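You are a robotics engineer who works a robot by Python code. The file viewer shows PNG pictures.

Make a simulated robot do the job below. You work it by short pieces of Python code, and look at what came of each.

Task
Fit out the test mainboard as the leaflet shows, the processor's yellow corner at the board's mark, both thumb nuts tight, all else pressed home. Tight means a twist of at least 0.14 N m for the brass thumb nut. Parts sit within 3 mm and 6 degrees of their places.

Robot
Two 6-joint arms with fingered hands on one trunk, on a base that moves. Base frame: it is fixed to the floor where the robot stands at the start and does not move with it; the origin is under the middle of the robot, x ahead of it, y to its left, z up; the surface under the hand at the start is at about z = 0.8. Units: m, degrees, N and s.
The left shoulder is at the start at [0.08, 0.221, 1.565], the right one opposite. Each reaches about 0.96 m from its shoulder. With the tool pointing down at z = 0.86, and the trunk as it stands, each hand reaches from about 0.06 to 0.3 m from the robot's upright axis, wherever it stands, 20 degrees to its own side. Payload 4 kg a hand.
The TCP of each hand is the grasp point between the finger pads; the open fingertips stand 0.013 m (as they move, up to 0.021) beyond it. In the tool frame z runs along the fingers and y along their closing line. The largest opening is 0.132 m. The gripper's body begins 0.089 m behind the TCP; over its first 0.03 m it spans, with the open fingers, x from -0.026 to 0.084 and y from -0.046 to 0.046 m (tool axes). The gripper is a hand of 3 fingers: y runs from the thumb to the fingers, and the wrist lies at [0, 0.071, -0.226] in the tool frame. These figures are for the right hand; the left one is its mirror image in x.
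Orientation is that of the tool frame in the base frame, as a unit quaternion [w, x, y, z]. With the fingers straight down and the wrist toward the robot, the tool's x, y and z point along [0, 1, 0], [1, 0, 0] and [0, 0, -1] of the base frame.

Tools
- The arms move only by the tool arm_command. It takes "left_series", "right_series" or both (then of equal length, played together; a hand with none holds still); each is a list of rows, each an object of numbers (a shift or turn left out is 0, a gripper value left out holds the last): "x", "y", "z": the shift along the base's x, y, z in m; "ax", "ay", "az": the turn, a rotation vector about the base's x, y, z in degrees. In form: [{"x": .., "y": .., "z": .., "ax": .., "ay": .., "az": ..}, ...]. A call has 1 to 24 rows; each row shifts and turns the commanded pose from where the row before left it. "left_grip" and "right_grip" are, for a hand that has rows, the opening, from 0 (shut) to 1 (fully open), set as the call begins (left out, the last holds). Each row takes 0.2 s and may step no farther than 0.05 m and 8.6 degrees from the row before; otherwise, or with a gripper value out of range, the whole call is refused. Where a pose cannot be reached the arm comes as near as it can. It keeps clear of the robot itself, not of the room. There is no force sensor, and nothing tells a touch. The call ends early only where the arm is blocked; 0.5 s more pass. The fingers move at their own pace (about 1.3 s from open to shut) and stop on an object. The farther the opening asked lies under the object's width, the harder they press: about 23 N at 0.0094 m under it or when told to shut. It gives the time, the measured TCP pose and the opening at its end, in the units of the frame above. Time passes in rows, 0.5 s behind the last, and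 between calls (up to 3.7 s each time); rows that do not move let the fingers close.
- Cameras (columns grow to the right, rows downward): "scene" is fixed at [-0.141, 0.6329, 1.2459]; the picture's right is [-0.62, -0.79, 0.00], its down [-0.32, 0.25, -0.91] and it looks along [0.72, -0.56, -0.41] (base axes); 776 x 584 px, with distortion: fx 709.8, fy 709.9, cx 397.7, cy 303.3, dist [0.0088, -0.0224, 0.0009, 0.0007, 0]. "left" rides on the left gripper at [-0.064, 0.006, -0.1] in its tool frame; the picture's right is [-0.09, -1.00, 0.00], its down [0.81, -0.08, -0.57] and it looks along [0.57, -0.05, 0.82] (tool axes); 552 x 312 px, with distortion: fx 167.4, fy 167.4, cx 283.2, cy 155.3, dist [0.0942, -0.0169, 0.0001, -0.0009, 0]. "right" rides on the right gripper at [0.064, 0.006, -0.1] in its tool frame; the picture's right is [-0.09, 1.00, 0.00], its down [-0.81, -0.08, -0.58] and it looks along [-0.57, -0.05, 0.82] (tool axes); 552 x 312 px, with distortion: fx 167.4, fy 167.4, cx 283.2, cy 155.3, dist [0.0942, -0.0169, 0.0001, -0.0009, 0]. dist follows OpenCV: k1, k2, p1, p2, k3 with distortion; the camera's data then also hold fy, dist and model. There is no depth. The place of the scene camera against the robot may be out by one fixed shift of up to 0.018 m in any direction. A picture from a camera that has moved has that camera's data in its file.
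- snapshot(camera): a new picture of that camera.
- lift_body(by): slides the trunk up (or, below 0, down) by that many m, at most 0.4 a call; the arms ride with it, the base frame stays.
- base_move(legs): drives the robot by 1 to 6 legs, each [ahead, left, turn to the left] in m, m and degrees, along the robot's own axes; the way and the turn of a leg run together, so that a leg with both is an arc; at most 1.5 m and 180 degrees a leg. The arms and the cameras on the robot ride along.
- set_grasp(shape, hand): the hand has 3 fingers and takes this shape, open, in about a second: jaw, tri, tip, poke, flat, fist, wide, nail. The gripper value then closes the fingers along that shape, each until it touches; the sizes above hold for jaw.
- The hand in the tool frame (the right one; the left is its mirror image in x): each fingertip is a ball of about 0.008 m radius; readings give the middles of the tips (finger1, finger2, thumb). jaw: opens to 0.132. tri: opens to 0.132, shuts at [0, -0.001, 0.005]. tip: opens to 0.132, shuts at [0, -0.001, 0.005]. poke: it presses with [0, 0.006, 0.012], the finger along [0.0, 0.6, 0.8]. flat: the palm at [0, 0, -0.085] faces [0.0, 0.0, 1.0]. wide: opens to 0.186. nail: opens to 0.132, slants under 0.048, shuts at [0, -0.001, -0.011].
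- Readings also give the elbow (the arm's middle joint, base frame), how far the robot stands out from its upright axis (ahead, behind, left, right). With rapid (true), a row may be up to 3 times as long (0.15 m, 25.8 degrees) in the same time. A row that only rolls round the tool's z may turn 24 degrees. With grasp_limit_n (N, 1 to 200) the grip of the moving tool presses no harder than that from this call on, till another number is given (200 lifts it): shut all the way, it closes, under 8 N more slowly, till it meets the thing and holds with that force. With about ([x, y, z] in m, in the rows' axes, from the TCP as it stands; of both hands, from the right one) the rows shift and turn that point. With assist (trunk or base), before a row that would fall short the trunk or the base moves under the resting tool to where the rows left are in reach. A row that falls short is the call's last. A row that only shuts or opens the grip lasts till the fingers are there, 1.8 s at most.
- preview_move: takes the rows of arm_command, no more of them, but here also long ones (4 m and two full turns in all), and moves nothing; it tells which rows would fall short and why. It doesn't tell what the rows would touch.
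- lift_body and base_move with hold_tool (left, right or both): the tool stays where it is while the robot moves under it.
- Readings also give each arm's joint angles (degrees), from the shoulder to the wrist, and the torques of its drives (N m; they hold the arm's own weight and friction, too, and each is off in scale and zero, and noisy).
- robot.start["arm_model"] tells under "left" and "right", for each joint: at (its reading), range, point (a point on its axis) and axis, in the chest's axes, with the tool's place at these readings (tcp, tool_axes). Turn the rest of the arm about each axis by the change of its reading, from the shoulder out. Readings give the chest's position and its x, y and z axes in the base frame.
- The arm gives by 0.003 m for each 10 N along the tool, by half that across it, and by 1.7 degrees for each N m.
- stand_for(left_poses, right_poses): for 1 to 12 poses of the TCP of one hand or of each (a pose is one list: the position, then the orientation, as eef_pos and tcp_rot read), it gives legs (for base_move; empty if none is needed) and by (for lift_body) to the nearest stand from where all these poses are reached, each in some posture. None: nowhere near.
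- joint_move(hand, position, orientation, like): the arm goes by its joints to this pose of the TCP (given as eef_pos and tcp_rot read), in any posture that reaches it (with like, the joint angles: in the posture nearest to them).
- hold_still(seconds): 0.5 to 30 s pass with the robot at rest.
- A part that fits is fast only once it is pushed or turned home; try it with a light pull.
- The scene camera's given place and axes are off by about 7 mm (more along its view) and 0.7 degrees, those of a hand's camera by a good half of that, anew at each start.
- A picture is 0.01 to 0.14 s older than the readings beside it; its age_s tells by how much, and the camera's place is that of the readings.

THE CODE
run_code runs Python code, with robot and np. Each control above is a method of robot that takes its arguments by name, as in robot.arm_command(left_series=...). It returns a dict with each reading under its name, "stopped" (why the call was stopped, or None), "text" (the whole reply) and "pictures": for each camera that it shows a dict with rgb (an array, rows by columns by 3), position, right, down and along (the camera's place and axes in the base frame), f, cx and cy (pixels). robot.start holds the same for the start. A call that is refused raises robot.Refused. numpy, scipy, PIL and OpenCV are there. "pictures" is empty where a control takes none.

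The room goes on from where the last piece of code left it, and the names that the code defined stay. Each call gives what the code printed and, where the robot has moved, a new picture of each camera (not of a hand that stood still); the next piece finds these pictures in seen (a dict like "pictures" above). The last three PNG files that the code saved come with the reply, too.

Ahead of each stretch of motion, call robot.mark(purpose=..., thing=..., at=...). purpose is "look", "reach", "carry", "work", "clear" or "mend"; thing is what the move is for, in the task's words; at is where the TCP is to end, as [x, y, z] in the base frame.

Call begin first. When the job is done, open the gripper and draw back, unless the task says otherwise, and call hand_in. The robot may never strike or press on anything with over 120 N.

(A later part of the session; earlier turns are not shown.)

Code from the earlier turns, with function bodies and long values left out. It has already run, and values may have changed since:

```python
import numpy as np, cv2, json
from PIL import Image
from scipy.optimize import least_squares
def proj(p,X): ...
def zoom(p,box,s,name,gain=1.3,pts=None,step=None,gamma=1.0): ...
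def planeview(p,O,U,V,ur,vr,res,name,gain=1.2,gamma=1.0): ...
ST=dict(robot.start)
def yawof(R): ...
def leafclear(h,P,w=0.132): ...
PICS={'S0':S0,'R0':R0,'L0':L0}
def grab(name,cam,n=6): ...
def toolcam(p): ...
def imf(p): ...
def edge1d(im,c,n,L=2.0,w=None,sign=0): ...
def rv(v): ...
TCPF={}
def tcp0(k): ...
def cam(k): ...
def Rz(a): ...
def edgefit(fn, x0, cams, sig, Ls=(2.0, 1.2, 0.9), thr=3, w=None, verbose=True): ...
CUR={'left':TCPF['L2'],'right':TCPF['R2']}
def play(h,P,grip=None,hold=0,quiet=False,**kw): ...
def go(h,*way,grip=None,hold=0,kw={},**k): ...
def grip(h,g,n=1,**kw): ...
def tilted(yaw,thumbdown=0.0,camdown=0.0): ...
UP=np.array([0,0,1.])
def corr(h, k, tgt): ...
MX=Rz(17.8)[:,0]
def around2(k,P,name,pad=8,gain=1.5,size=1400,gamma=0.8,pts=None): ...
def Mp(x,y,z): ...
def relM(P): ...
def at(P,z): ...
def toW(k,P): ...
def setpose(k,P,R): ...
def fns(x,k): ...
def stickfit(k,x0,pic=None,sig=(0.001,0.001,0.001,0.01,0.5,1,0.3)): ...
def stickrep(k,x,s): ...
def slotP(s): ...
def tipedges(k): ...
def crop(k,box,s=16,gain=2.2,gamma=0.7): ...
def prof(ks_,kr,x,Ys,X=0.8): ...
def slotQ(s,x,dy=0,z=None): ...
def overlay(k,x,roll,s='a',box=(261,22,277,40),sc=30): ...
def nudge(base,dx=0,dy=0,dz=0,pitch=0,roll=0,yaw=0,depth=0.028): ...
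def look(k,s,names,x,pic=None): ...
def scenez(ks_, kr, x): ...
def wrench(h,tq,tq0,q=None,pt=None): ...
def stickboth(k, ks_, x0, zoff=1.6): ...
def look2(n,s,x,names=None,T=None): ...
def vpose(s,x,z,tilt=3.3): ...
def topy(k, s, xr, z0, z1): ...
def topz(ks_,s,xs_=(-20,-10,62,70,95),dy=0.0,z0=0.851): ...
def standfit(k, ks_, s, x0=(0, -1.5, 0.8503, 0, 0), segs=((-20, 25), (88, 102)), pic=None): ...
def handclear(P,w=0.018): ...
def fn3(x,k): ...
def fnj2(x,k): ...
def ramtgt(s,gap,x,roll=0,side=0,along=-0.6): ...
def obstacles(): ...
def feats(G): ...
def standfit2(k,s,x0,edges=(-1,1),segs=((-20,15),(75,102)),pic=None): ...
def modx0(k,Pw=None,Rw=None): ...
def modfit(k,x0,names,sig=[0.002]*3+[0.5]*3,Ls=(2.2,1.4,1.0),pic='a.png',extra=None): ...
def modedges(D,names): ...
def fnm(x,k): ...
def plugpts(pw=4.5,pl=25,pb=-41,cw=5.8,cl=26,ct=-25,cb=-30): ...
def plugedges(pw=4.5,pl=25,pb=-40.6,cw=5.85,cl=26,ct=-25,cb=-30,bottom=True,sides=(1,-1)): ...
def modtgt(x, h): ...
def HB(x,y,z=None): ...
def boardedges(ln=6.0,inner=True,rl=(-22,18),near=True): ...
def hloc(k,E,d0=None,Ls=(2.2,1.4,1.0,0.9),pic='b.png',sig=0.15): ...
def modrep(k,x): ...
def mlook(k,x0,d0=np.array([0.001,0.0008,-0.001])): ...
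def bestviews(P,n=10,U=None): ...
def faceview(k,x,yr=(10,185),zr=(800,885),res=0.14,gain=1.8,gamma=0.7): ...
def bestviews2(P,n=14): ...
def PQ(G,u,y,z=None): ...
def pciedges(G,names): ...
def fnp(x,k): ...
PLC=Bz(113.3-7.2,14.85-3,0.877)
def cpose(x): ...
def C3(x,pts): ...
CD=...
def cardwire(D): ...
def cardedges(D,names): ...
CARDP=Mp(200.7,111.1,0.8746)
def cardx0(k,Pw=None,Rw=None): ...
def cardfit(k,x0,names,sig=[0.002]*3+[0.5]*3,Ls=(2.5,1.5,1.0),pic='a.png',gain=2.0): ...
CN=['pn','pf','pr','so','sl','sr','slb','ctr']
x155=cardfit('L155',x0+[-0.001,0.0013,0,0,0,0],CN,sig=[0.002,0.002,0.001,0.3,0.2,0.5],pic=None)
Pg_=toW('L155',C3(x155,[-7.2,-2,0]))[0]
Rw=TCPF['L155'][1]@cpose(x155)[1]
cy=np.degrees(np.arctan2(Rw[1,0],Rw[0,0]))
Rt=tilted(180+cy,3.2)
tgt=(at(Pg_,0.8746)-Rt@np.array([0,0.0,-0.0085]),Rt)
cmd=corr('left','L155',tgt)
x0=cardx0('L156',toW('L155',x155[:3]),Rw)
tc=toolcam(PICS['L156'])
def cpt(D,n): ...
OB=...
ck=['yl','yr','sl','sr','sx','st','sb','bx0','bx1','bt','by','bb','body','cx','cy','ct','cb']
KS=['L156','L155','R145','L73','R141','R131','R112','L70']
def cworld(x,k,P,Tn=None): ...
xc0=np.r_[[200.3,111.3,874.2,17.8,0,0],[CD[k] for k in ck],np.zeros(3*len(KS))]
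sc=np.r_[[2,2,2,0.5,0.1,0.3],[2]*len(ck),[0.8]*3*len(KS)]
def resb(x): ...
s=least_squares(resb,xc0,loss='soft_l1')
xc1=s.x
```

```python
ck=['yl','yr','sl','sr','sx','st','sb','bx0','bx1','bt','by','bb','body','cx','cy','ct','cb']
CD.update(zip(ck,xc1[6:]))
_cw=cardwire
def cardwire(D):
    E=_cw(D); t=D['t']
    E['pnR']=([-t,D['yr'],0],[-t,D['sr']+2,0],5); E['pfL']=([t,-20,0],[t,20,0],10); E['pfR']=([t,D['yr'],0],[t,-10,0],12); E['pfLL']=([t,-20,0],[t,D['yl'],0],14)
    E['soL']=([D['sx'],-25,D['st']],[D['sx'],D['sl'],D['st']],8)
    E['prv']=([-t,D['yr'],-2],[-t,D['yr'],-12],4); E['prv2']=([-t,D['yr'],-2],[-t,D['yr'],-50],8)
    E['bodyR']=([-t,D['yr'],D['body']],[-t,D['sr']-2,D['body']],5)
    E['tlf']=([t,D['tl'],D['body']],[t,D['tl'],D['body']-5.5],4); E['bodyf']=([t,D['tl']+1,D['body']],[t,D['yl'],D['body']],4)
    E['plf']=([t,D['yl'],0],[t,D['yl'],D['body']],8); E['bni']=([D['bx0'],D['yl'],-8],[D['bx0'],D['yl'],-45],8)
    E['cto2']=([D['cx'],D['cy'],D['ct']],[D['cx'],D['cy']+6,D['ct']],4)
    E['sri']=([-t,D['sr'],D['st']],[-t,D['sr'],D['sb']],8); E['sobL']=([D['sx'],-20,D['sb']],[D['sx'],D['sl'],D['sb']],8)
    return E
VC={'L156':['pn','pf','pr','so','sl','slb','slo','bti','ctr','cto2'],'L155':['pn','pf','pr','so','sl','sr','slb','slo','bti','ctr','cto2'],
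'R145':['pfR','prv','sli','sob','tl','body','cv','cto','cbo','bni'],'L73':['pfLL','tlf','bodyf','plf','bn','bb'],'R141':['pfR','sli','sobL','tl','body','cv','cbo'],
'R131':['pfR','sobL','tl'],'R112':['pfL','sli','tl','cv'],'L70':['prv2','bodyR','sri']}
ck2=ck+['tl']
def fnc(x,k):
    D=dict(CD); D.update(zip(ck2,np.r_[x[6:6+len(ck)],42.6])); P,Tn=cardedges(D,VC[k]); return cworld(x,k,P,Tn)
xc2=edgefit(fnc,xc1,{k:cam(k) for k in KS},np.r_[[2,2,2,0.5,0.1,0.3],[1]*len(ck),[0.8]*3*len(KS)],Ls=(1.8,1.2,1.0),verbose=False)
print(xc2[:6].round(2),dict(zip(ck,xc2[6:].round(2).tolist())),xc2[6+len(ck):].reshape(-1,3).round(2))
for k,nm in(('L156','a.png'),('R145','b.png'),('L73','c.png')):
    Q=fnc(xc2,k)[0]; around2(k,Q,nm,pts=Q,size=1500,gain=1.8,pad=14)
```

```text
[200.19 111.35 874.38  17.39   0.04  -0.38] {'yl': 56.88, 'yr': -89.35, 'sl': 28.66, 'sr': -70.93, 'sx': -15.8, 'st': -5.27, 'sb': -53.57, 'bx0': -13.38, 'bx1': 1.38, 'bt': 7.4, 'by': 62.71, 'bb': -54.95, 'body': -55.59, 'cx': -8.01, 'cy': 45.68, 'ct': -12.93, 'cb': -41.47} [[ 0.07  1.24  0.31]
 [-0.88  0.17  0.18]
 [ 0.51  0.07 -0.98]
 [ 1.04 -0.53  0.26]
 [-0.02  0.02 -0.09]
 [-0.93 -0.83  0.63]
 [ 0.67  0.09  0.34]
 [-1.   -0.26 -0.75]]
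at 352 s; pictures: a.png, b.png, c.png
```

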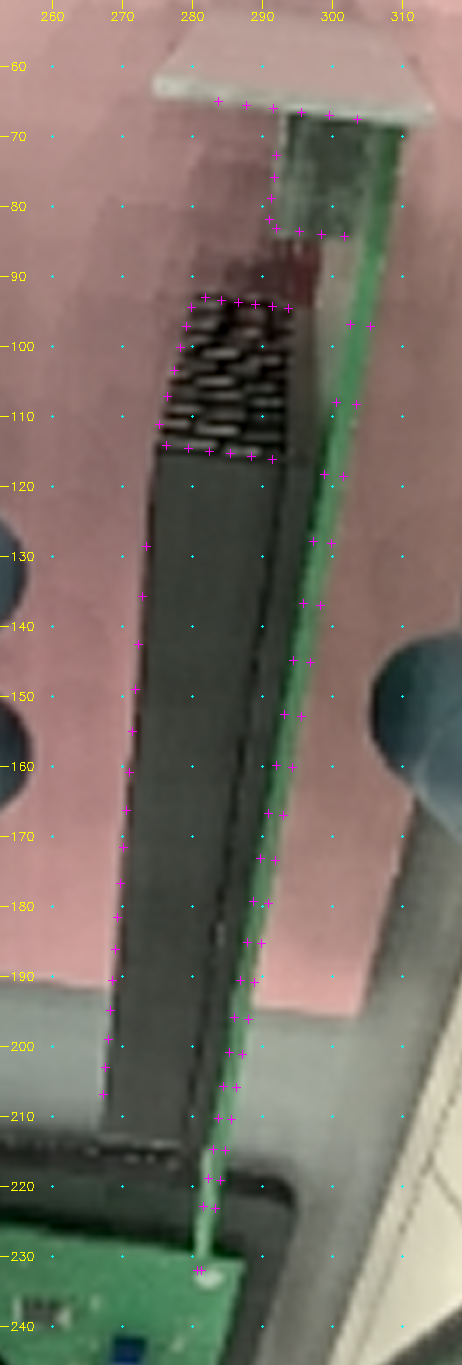

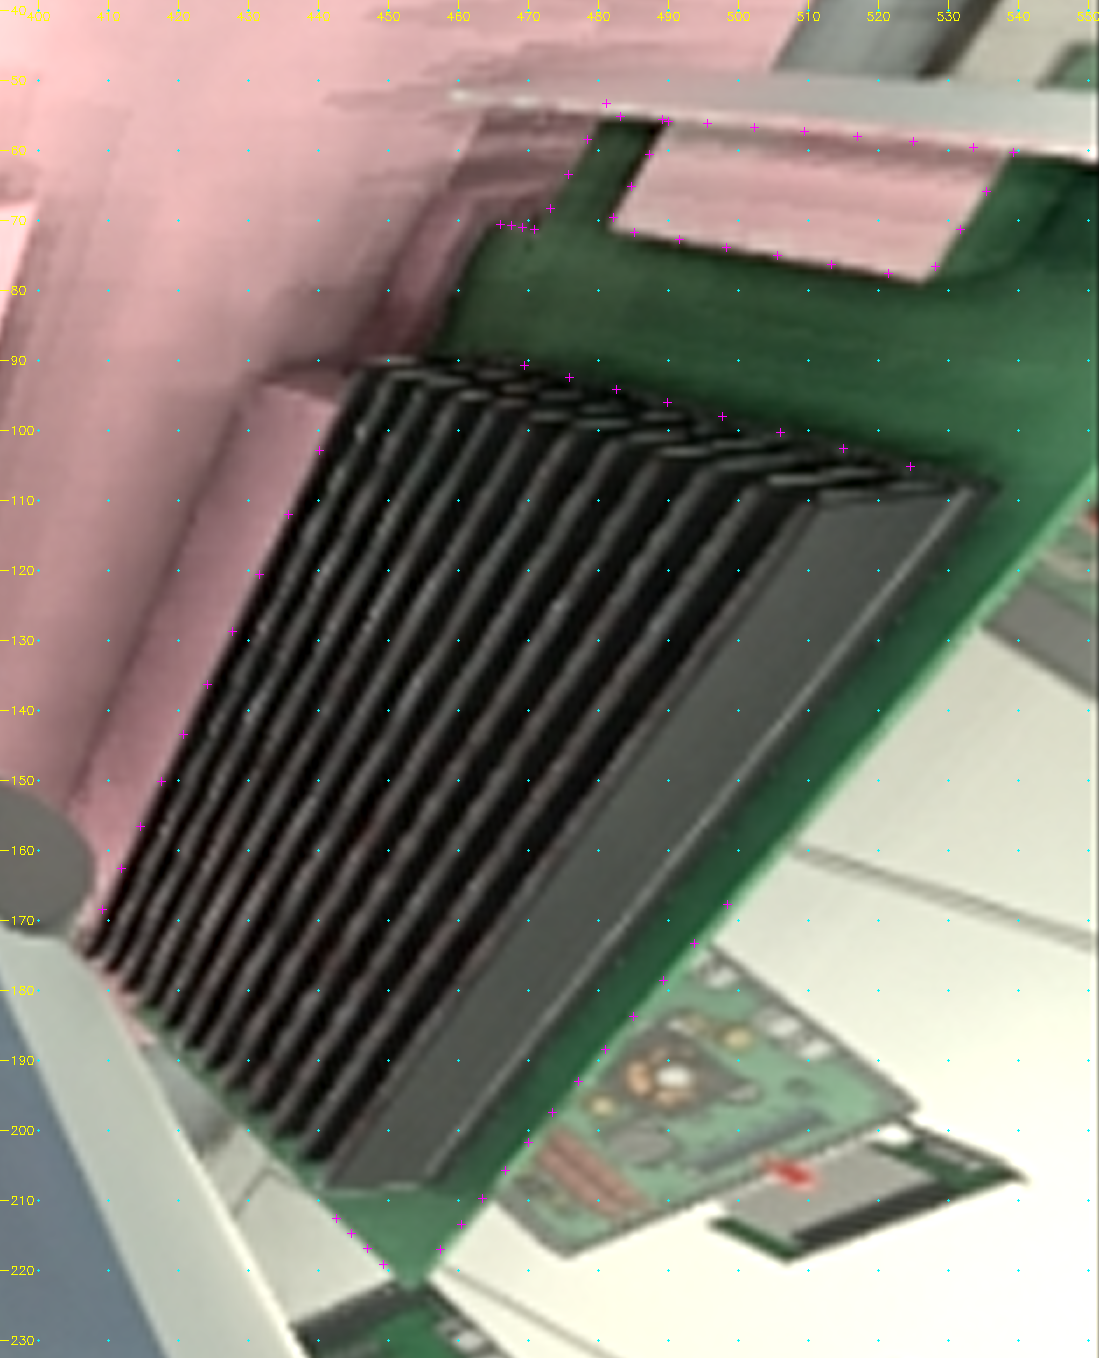

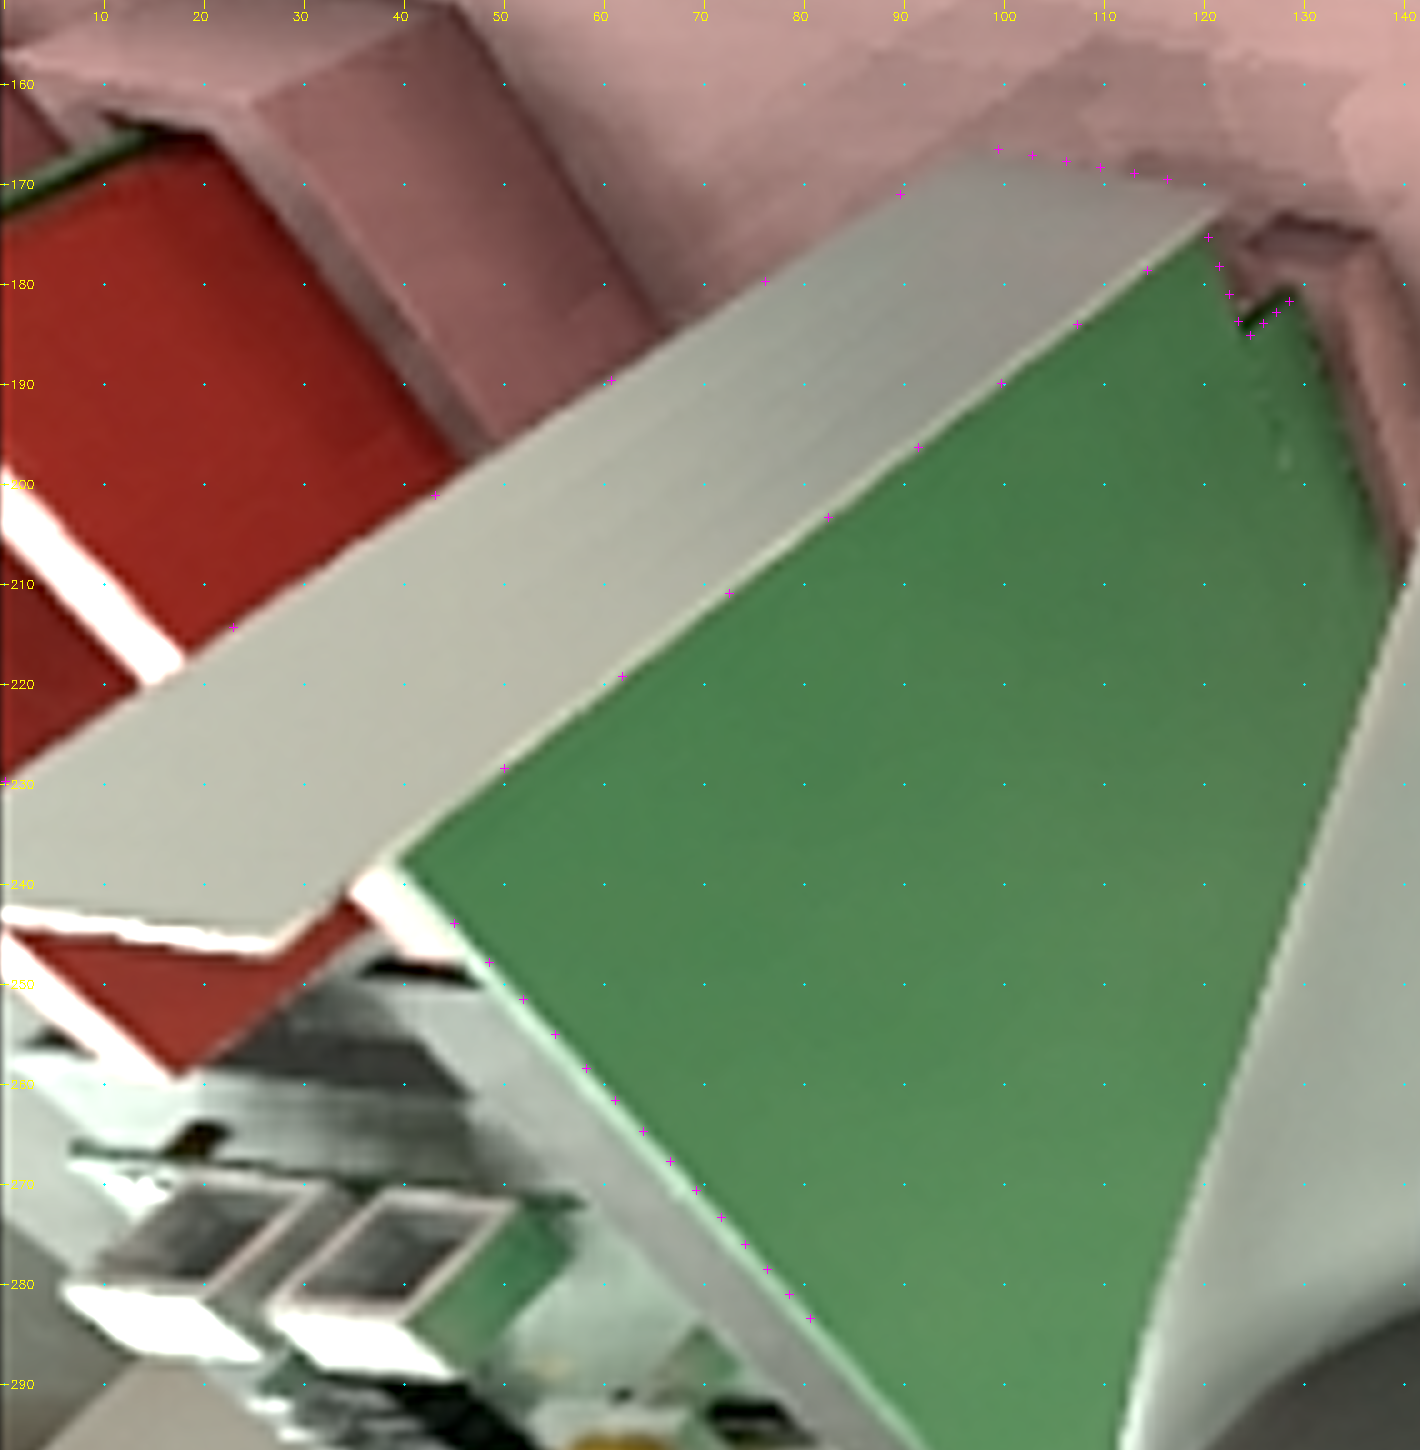

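```python
def edgemeas(c,P,Tn,L,w=None,thr=3):
    uv=proj(c,P); d=proj(c,P+1e-4*Tn)-uv; d/=np.linalg.norm(d,axis=1,keepdims=True); N=np.c_[d[:,1],-d[:,0]]
    im=imf(c); e=[edge1d(im,u,n,L,w) for u,n in zip(uv,N)]
    ok=np.array([t is not None and m>thr for t,m in e]); t=np.array([a if a is not None else 0 for a,m in e])
    return ok,uv+N*t[:,None],N
VC['R145'].remove('bni'); VC['L156']+=['sr']; VC['L156'].remove('pr')
xc=xc1.copy(); xc[6+ck.index('yr')]=-89; xc[6+ck.index('sr')]=-70.8; xc[6+ck.index('sb')]=-54.5; xc[6+ck.index('sx')]=-15.8; xc[0]=200.4
sc2=np.r_[[2,2,2,0.5,0.1,0.3],[1.5]*len(ck),[0.8]*3*len(KS)]; xc00=xc.copy(); xc00[6+len(ck):]=0
for L in(1.6,1.1,1.0):
    MM={k:edgemeas(cam(k),*fnc(xc,k),L) for k in KS}
    def resc(x):
        r=[(((proj(cam(k),fnc(x,k)[0])-q)*N).sum(1)/0.45)[ok] for k,(ok,q,N) in MM.items()]
        return np.concatenate(r+[resb(x)[:-len(x)]*1.3,(x-xc00)/sc2])
    s=least_squares(resc,xc,loss='soft_l1'); xc=s.x
print(xc[:6].round(2),dict(zip(ck,xc[6:].round(2).tolist())),xc[6+len(ck):].reshape(-1,3).round(2).tolist())
CD.update(zip(ck,xc[6:]))
Rw=Rz(xc[3])@rv(np.radians([xc[4],xc[5],0]))
x156=cardx0('L156',cworld(xc,'L156',[0,0,0])[0][0],Rw); print(x156)
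CN=['pn','pf','so','sl','slb','slo','bti','ctr','cto2','sr']
x156=cardfit('L156',x156,CN,sig=[0.001,0.001,0.001,0.3,0.2,0.3],Ls=(1.2,1.0))
print('faces at ball height',C3(x156,[[CD['sx'],0,-12],[0.8,0,-12]])*1e3)
```

```text
[200.2  111.45 873.87  17.29  -0.02  -0.11] {'yl': 56.91, 'yr': -89.33, 'sl': 28.89, 'sr': -70.82, 'sx': -15.9, 'st': -3.85, 'sb': -53.5, 'bx0': -17.15, 'bx1': 1.73, 'bt': 5.83, 'by': 58.43, 'bb': -57.4, 'body': -55.56, 'cx': -7.79, 'cy': 45.46, 'ct': -13.24, 'cb': -41.69} [[0.43, 0.62, -1.18], [-0.66, -0.25, -1.02], [0.68, 0.1, -0.48], [1.31, 0.28, 1.09], [0.23, 0.07, 0.33], [-0.49, -0.74, 0.9], [-0.63, -0.11, 0.63], [-0.49, -0.05, -0.48]]
[-0.0007 -0.0089 -0.0066  3.4032  0.2363  0.6375]
fit [-0.00085, -0.00886, -0.0071, 3.92969, 0.08993, 0.67128] sd [7e-05, 5e-05, 0.00024, 0.29535, 0.12095, 0.05762] rms px 0.28 {'L156': '94/94'}
faces at ball height [[ -1.0092   6.1813   5.965 ]
 [ -0.8146 -10.4763   4.8205]]
at 352 s; pictures: t.png, a.png
```

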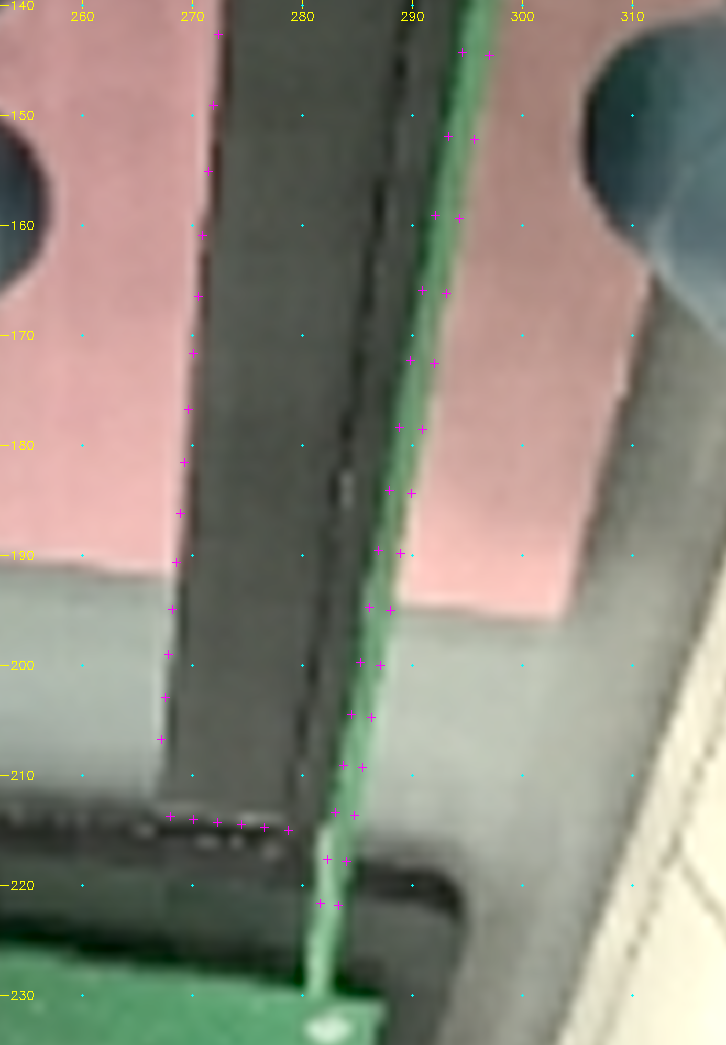

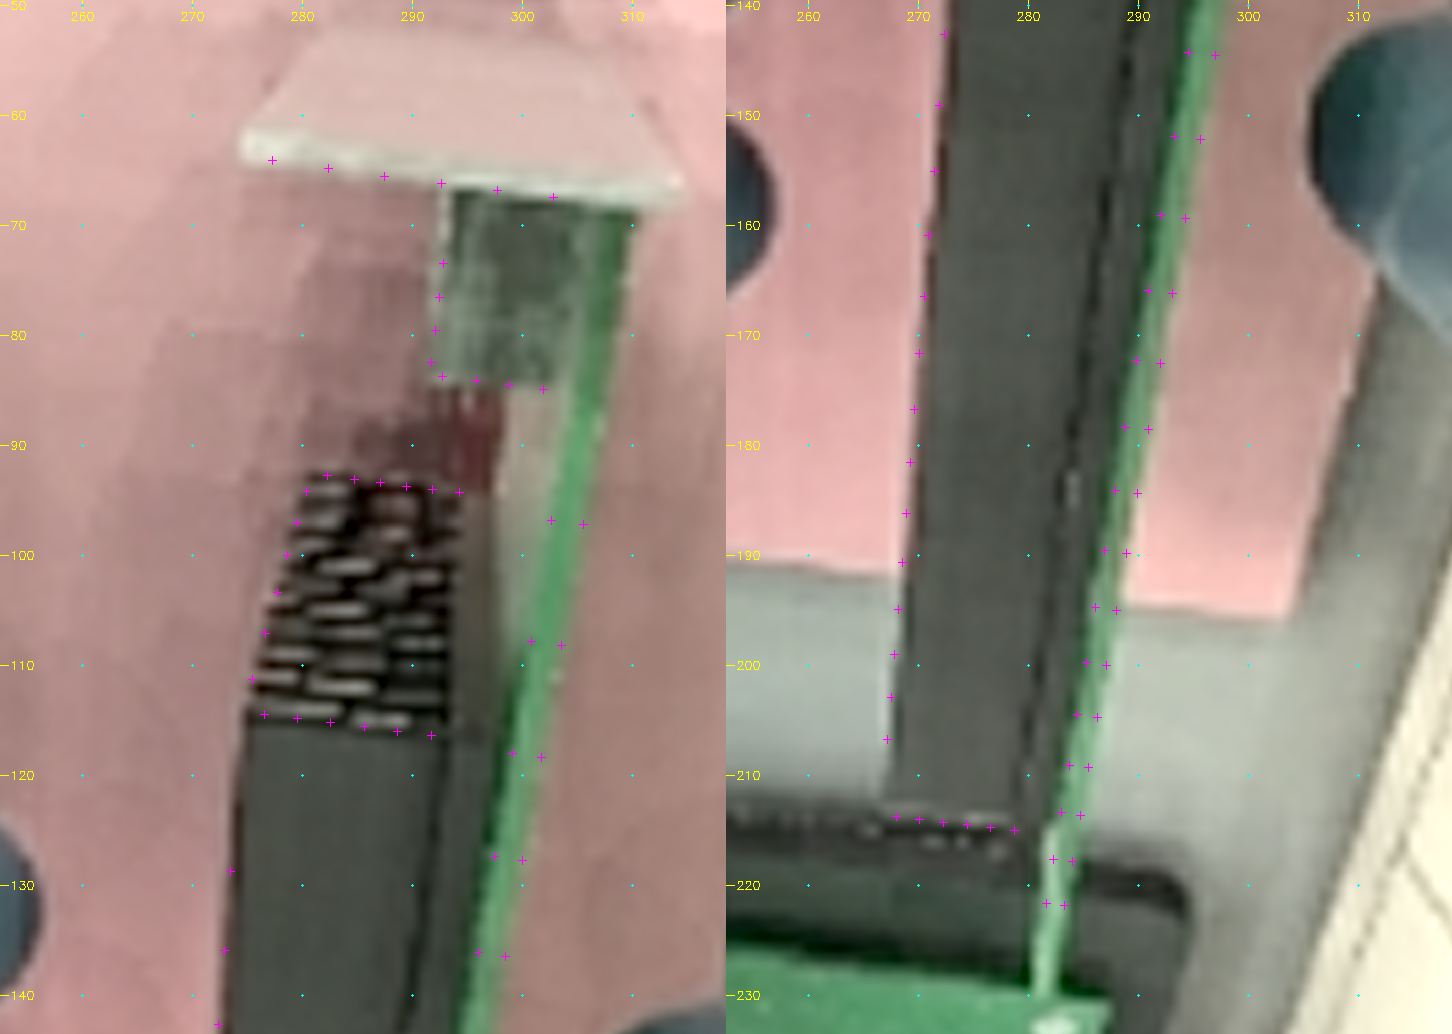

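```python
c1=(CUR['left'][0]+0.0019*MX,Rz(-0.4)@CUR['left'][1])
play('left',[CUR['left'],c1],grip=0.025/0.132,grasp_limit_n=18)
grab('L157','left'); x157=cardfit('L157',x156+[0,0.0019,0,0,0,-0.3],CN,sig=[0.002,0.002,0.001,0.5,0.2,0.5],Ls=(2.2,1.3,1.0),pic=None)
fc_=C3(x157,[[CD['sx'],0,-12],[0.8,0,-12]])*1e3; print(fc_,ST['left_fingertips'])
if abs(fc_[:,1].mean()+0.2)<1.2:
    grip('left',0.0,n=3,grasp_limit_n=18)
    grab('L158','left'); x158=cardfit('L158',x157,CN,sig=[0.002,0.002,0.001,1.5,0.3,0.7],Ls=(2.2,1.3,1.0)); print(ST['left_fingertips'])
```

```text
left t=353.4 p=[0.5441 0.1578 0.8659] err(mm)=[-1.7  1.8  0.6] yaw=197.49 tilt=[-2.94 -1.11] w=0.0258 q=[-11.1, 4.9, 0.0, 88.0, -19.1, -60.7, -146.7] stop=None
   > left joints allow a turn about the tool's z of: [10.0, -100.0]
fit [-0.00094, -0.00699, -0.00807, 3.69318, -0.19437, 0.21602] sd [7e-05, 4e-05, 0.00024, 0.24527, 0.12516, 0.05409] rms px 0.29 {'L157': '94/94'}
[[-1.0368  8.1049  4.9333]
 [-0.9721 -8.5583  3.8578]] [[-0.0122, 0.0201, 0.0048], [0.0122, 0.0197, 0.0051], [-0.0003, -0.0211, 0.0044]]
left t=354.9 p=[0.544  0.1577 0.8655] err(mm)=[-1.8  1.7  0.2] yaw=197.49 tilt=[-2.94 -1.11] w=0.0148 q=[-11.1, 4.9, 0.0, 87.9, -19.1, -60.6, -146.7] stop=None
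   > left joints allow a turn about the tool's z of: [10.0, -100.0]
fit [-0.00077, -0.00692, -0.00849, 4.03482, -0.14218, 0.20262] sd [8e-05, 5e-05, 0.00028, 0.26018, 0.14501, 0.06409] rms px 0.34 {'L158': '94/94'}
[[-0.0123, 0.0135, 0.0042], [0.0123, 0.0142, 0.0051], [-0.0004, -0.0136, 0.003]]
at 355 s; pictures: scene, left, t.png, a.png
```

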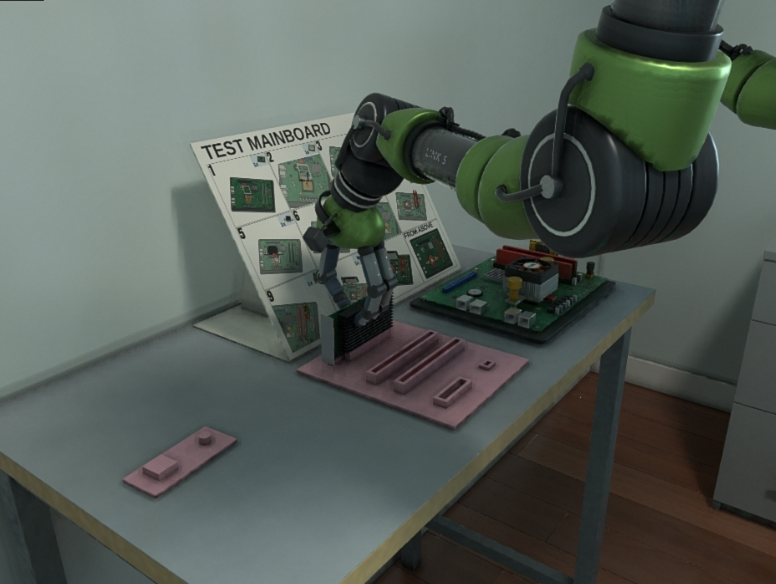

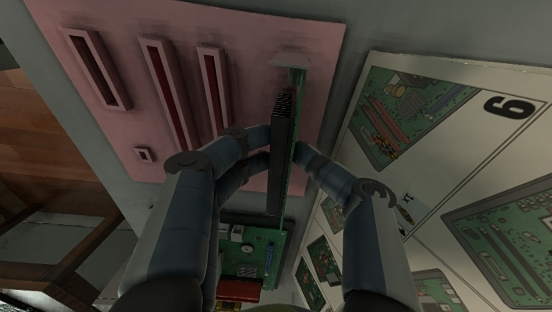

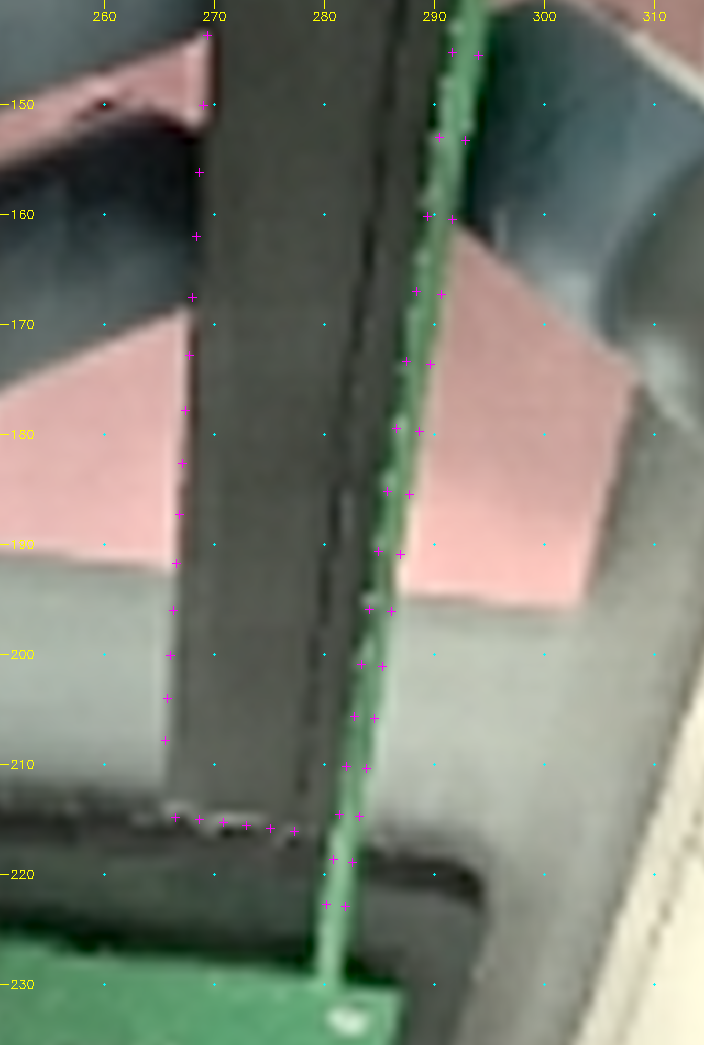

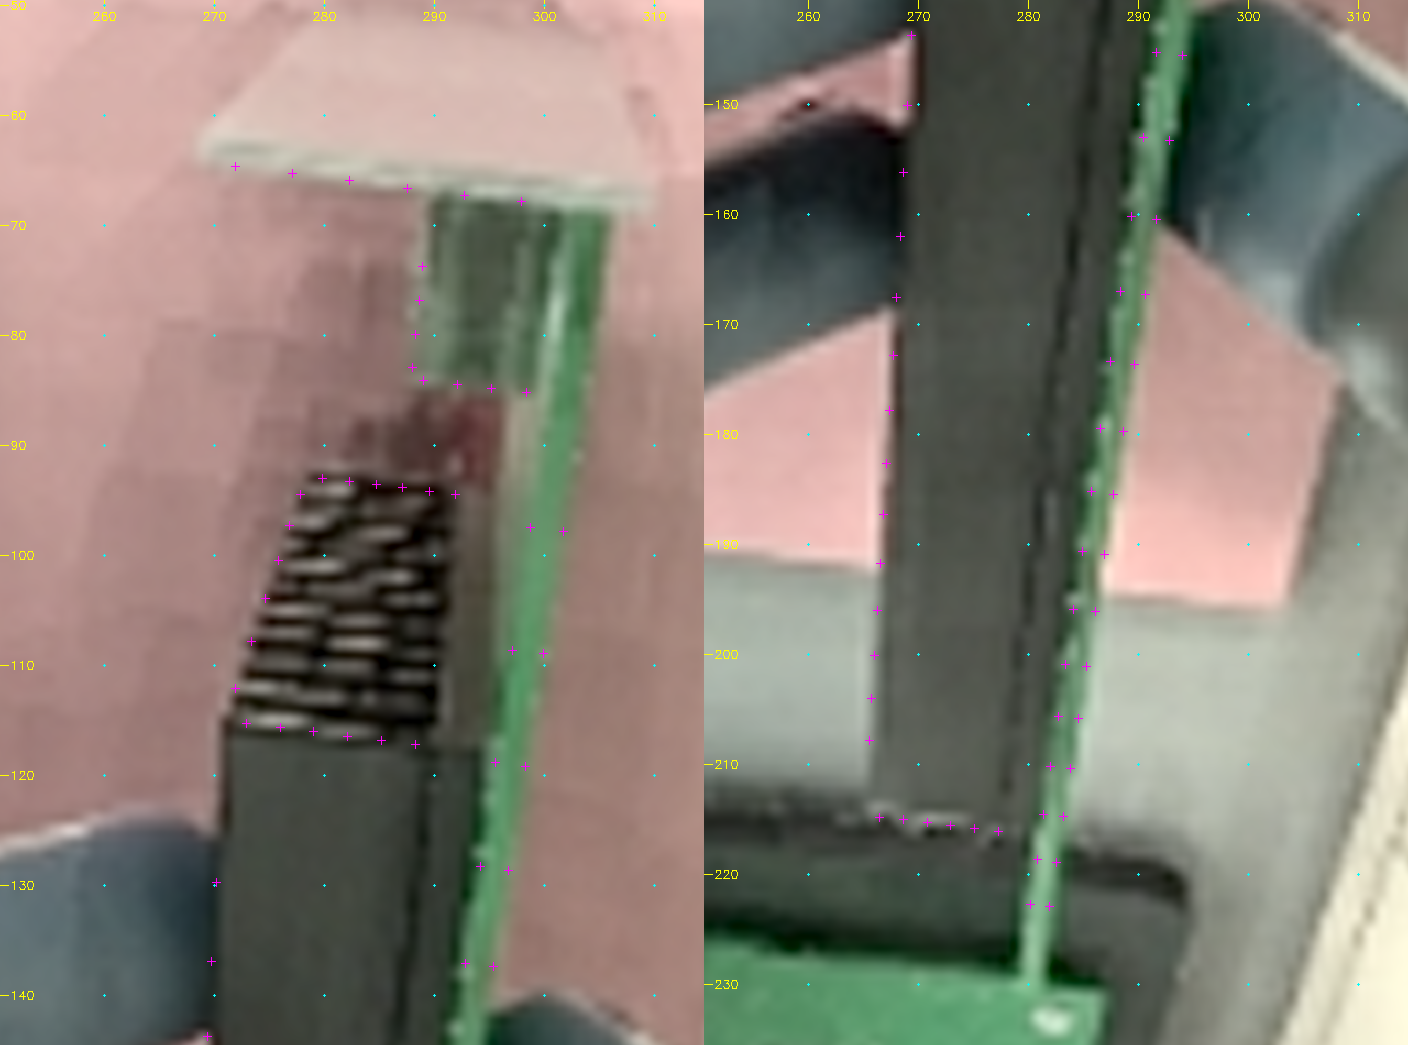

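```python
for k in('L156','L157','L158'): print(k,cardx0(k,CARDP,Rz(17.3))[3:])
robot.mark(purpose='carry',thing='graphics card',at=PLC.tolist())
p,R=CUR['left']
play('left',[(p,R)]+[(p+z*UP,R) for z in(0.004,0.012,0.026,0.040)])
grab('L159','left'); grab('S159','scene'); print(ST['left_fingertips'])
x159=cardfit('L159',x158,CN,sig=[0.002,0.002,0.001,2,1,0.7],Ls=(2.2,1.3,1.0))
Q=toW('L159',C3(x159,[[a,b,c] for a in(-17,2) for b in(-90,58) for c in(6,-75)]))
around2('S159',Q,'b.png',size=1300,gain=1.7)
```

```text
L156 [3.2889 0.2111 0.6253]
L157 [ 3.0626 -0.2444  0.1643]
L158 [ 3.071  -0.2405  0.1663]
left t=356.2 p=[0.5422 0.1561 0.9047] err(mm)=[-3.6  0.1 -0.6] yaw=197.50 tilt=[-2.88 -1.02] w=0.0148 q=[-11.3, 4.7, 0.0, 94.8, -18.2, -67.1, -148.9] stop=None
   > left joints allow a turn about the tool's z of: [10.0, -90.0]
[[-0.0123, 0.0135, 0.0042], [0.0123, 0.0142, 0.0051], [-0.0004, -0.0136, 0.003]]
fit [-0.00121, -0.00696, -0.00779, 4.2163, -0.36051, 0.44853] sd [7e-05, 4e-05, 0.00022, 0.19839, 0.10996, 0.06336] rms px 0.32 {'L159': '94/94'}
at 356 s; pictures: scene, left, t.png, a.png, b.png
```

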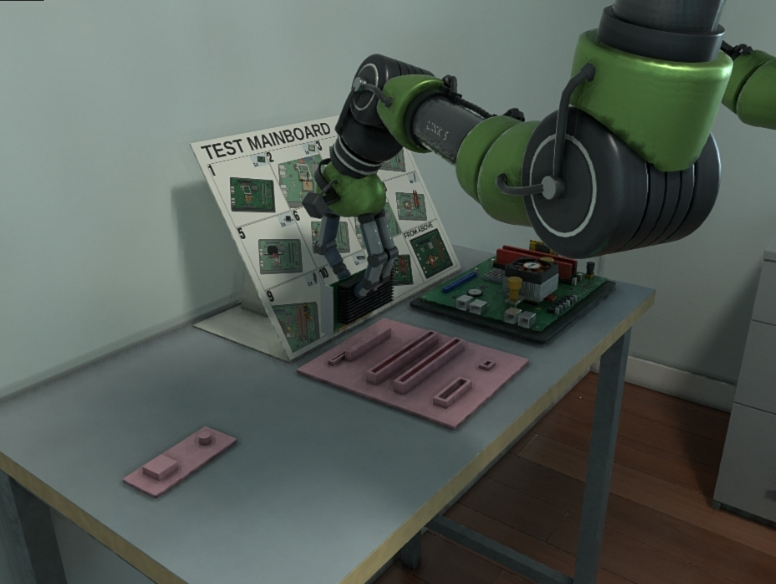

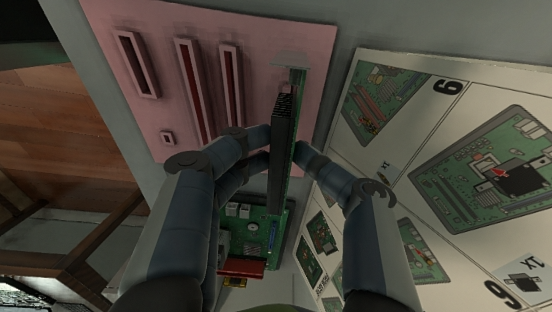

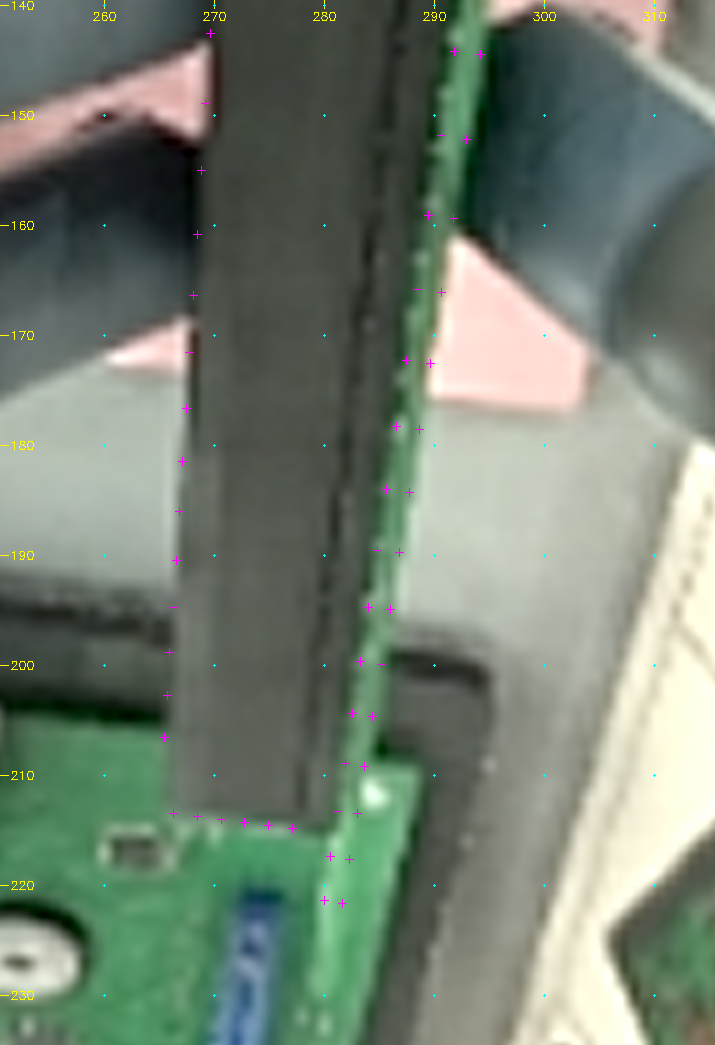

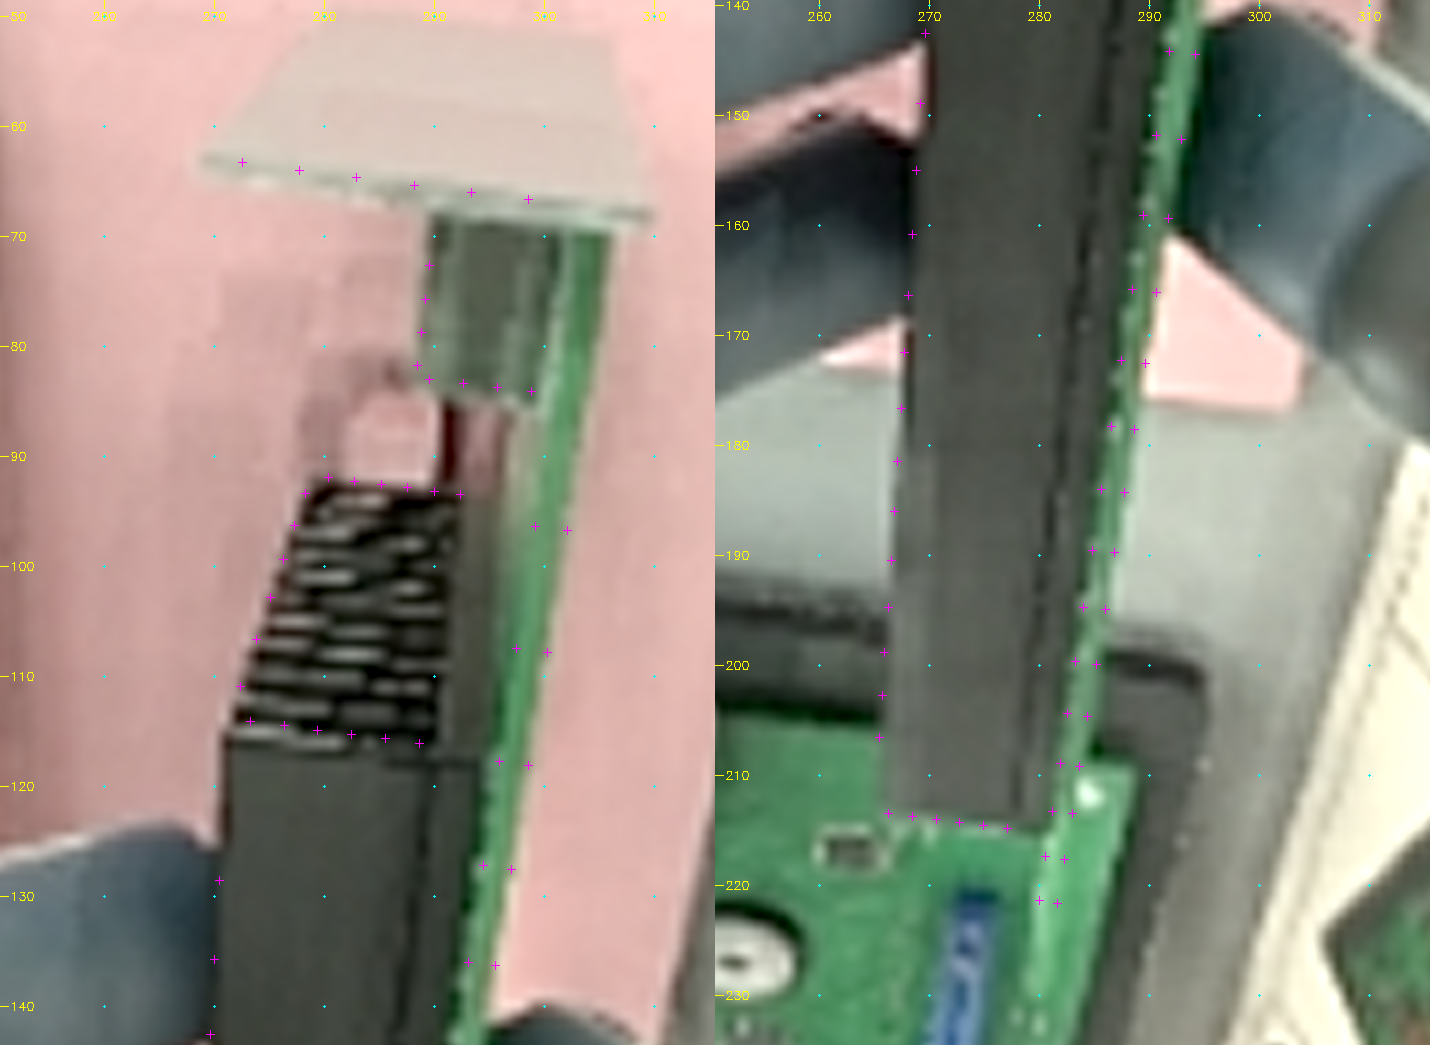

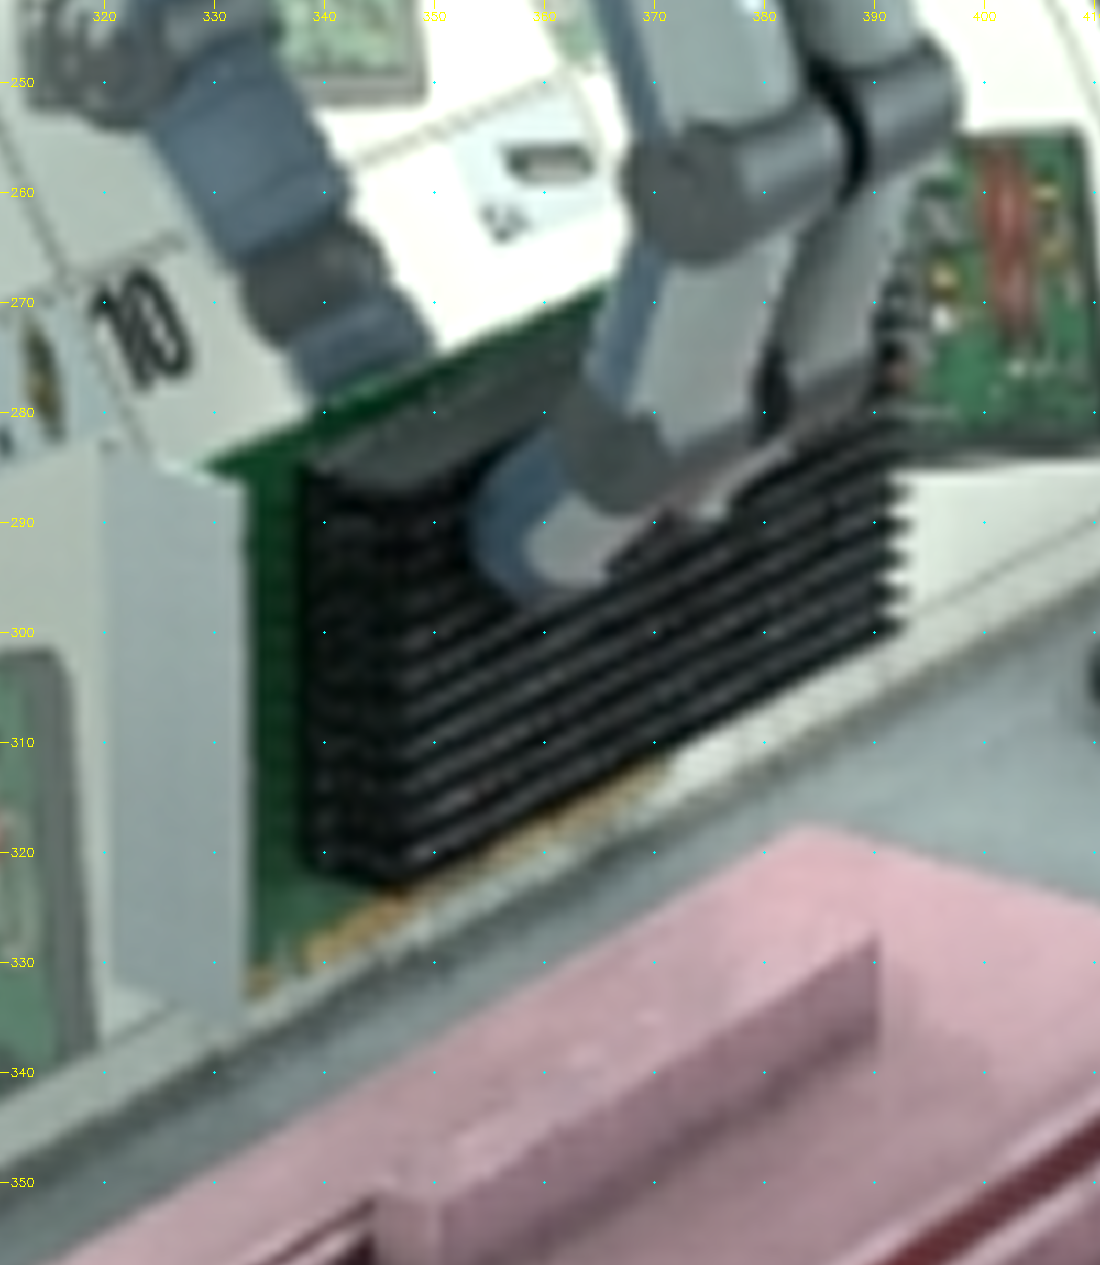

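```python
_cw2=cardwire
def cardwire(D):
    E=_cw2(D); t=D['t']
    E['bti2']=([-7,D['yl'],D['bt']],[0.3,D['yl'],D['bt']],8)
    E['ctr']=([D['cx']+0.5,D['cy'],D['ct']],[-2,D['cy'],D['ct']],8)
    E['slb']=([D['sx'],D['sl'],D['sb']],[-3,D['sl'],D['sb']],10); E['sr']=([D['sx'],D['sr'],D['st']],[-3,D['sr'],D['st']],10)
    E['so1']=([D['sx'],D['sr'],D['st']],[D['sx'],-26,D['st']],10); E['so2']=([D['sx'],22,D['st']],[D['sx'],D['sl'],D['st']],3)
    E['sli2']=([-t,D['sl'],-22],[-t,D['sl'],D['sb']],8)
    return E
CN2=['pn','pf','so','slb','slo','bti2','ctr','cto2','sr']
res_={}
for k,x in(('L156',x156),('L157',x157),('L158',x158),('L159',x158+[0,0,0,0,-0.5,0])):
    res_[k]=cardfit(k,x,CN2,sig=[0.002,0.002,0.002,2,1,0.7],Ls=(1.6,1.1,1.0),pic='a.png' if k=='L159' else None)
x159=res_['L159']
def cardview(ks,k,x,X,yr=(-95,65),zr=(-80,10),res=0.125):
    O=toW(k,C3(x,[X,0,0]))[0]; R=(TCPF[k] if k in TCPF else tcp0(k))[1]@cpose(x)[1]
    o=planeview(cam(ks),O,-R[:,1],R[:,2],(-yr[1]*1e-3,-yr[0]*1e-3),np.array(zr)*1e-3,res*1e-3,None,1.8,0.75)
    for y in np.arange(np.ceil(yr[0]/10)*10,yr[1],10):
        Xp=int(round((yr[1]-y)/res)); cv2.putText(o,'%d'%y,(Xp-10,12),0,0.4,(255,255,0),1)
        for z in np.arange(zr[0],zr[1],10): cv2.circle(o,(Xp,int(round((zr[1]-z)/res))),1,(255,0,255),-1)
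    for z in np.arange(zr[0],zr[1],10): cv2.putText(o,'%d'%z,(2,int(round((zr[1]-z)/res))+4),0,0.4,(255,0,0),1)
    return o
Image.fromarray(cardview('S159','L159',x159,-0.8)).save('b.png')
```

```text
fit [-0.0009, -0.0088, -0.00753, 4.57411, -0.07062, 0.64407] sd [6e-05, 5e-05, 0.00024, 0.27914, 0.1193, 0.05791] rms px 0.28 {'L156': '102/102'}
fit [-0.00098, -0.00692, -0.00869, 3.83765, -0.50267, 0.1675] sd [6e-05, 5e-05, 0.00025, 0.30079, 0.11464, 0.05699] rms px 0.29 {'L157': '102/102'}
fit [-0.00092, -0.00688, -0.00906, 4.17111, -0.54647, 0.19349] sd [7e-05, 5e-05, 0.00027, 0.2899, 0.12451, 0.06295] rms px 0.34 {'L158': '102/102'}
fit [-0.00065, -0.00682, -0.00834, 4.33334, -1.20956, 0.32323] sd [5e-05, 4e-05, 0.00021, 0.21358, 0.09914, 0.05819] rms px 0.30 {'L159': '102/102'}
at 356 s; pictures: t.png, a.png, b.png
```

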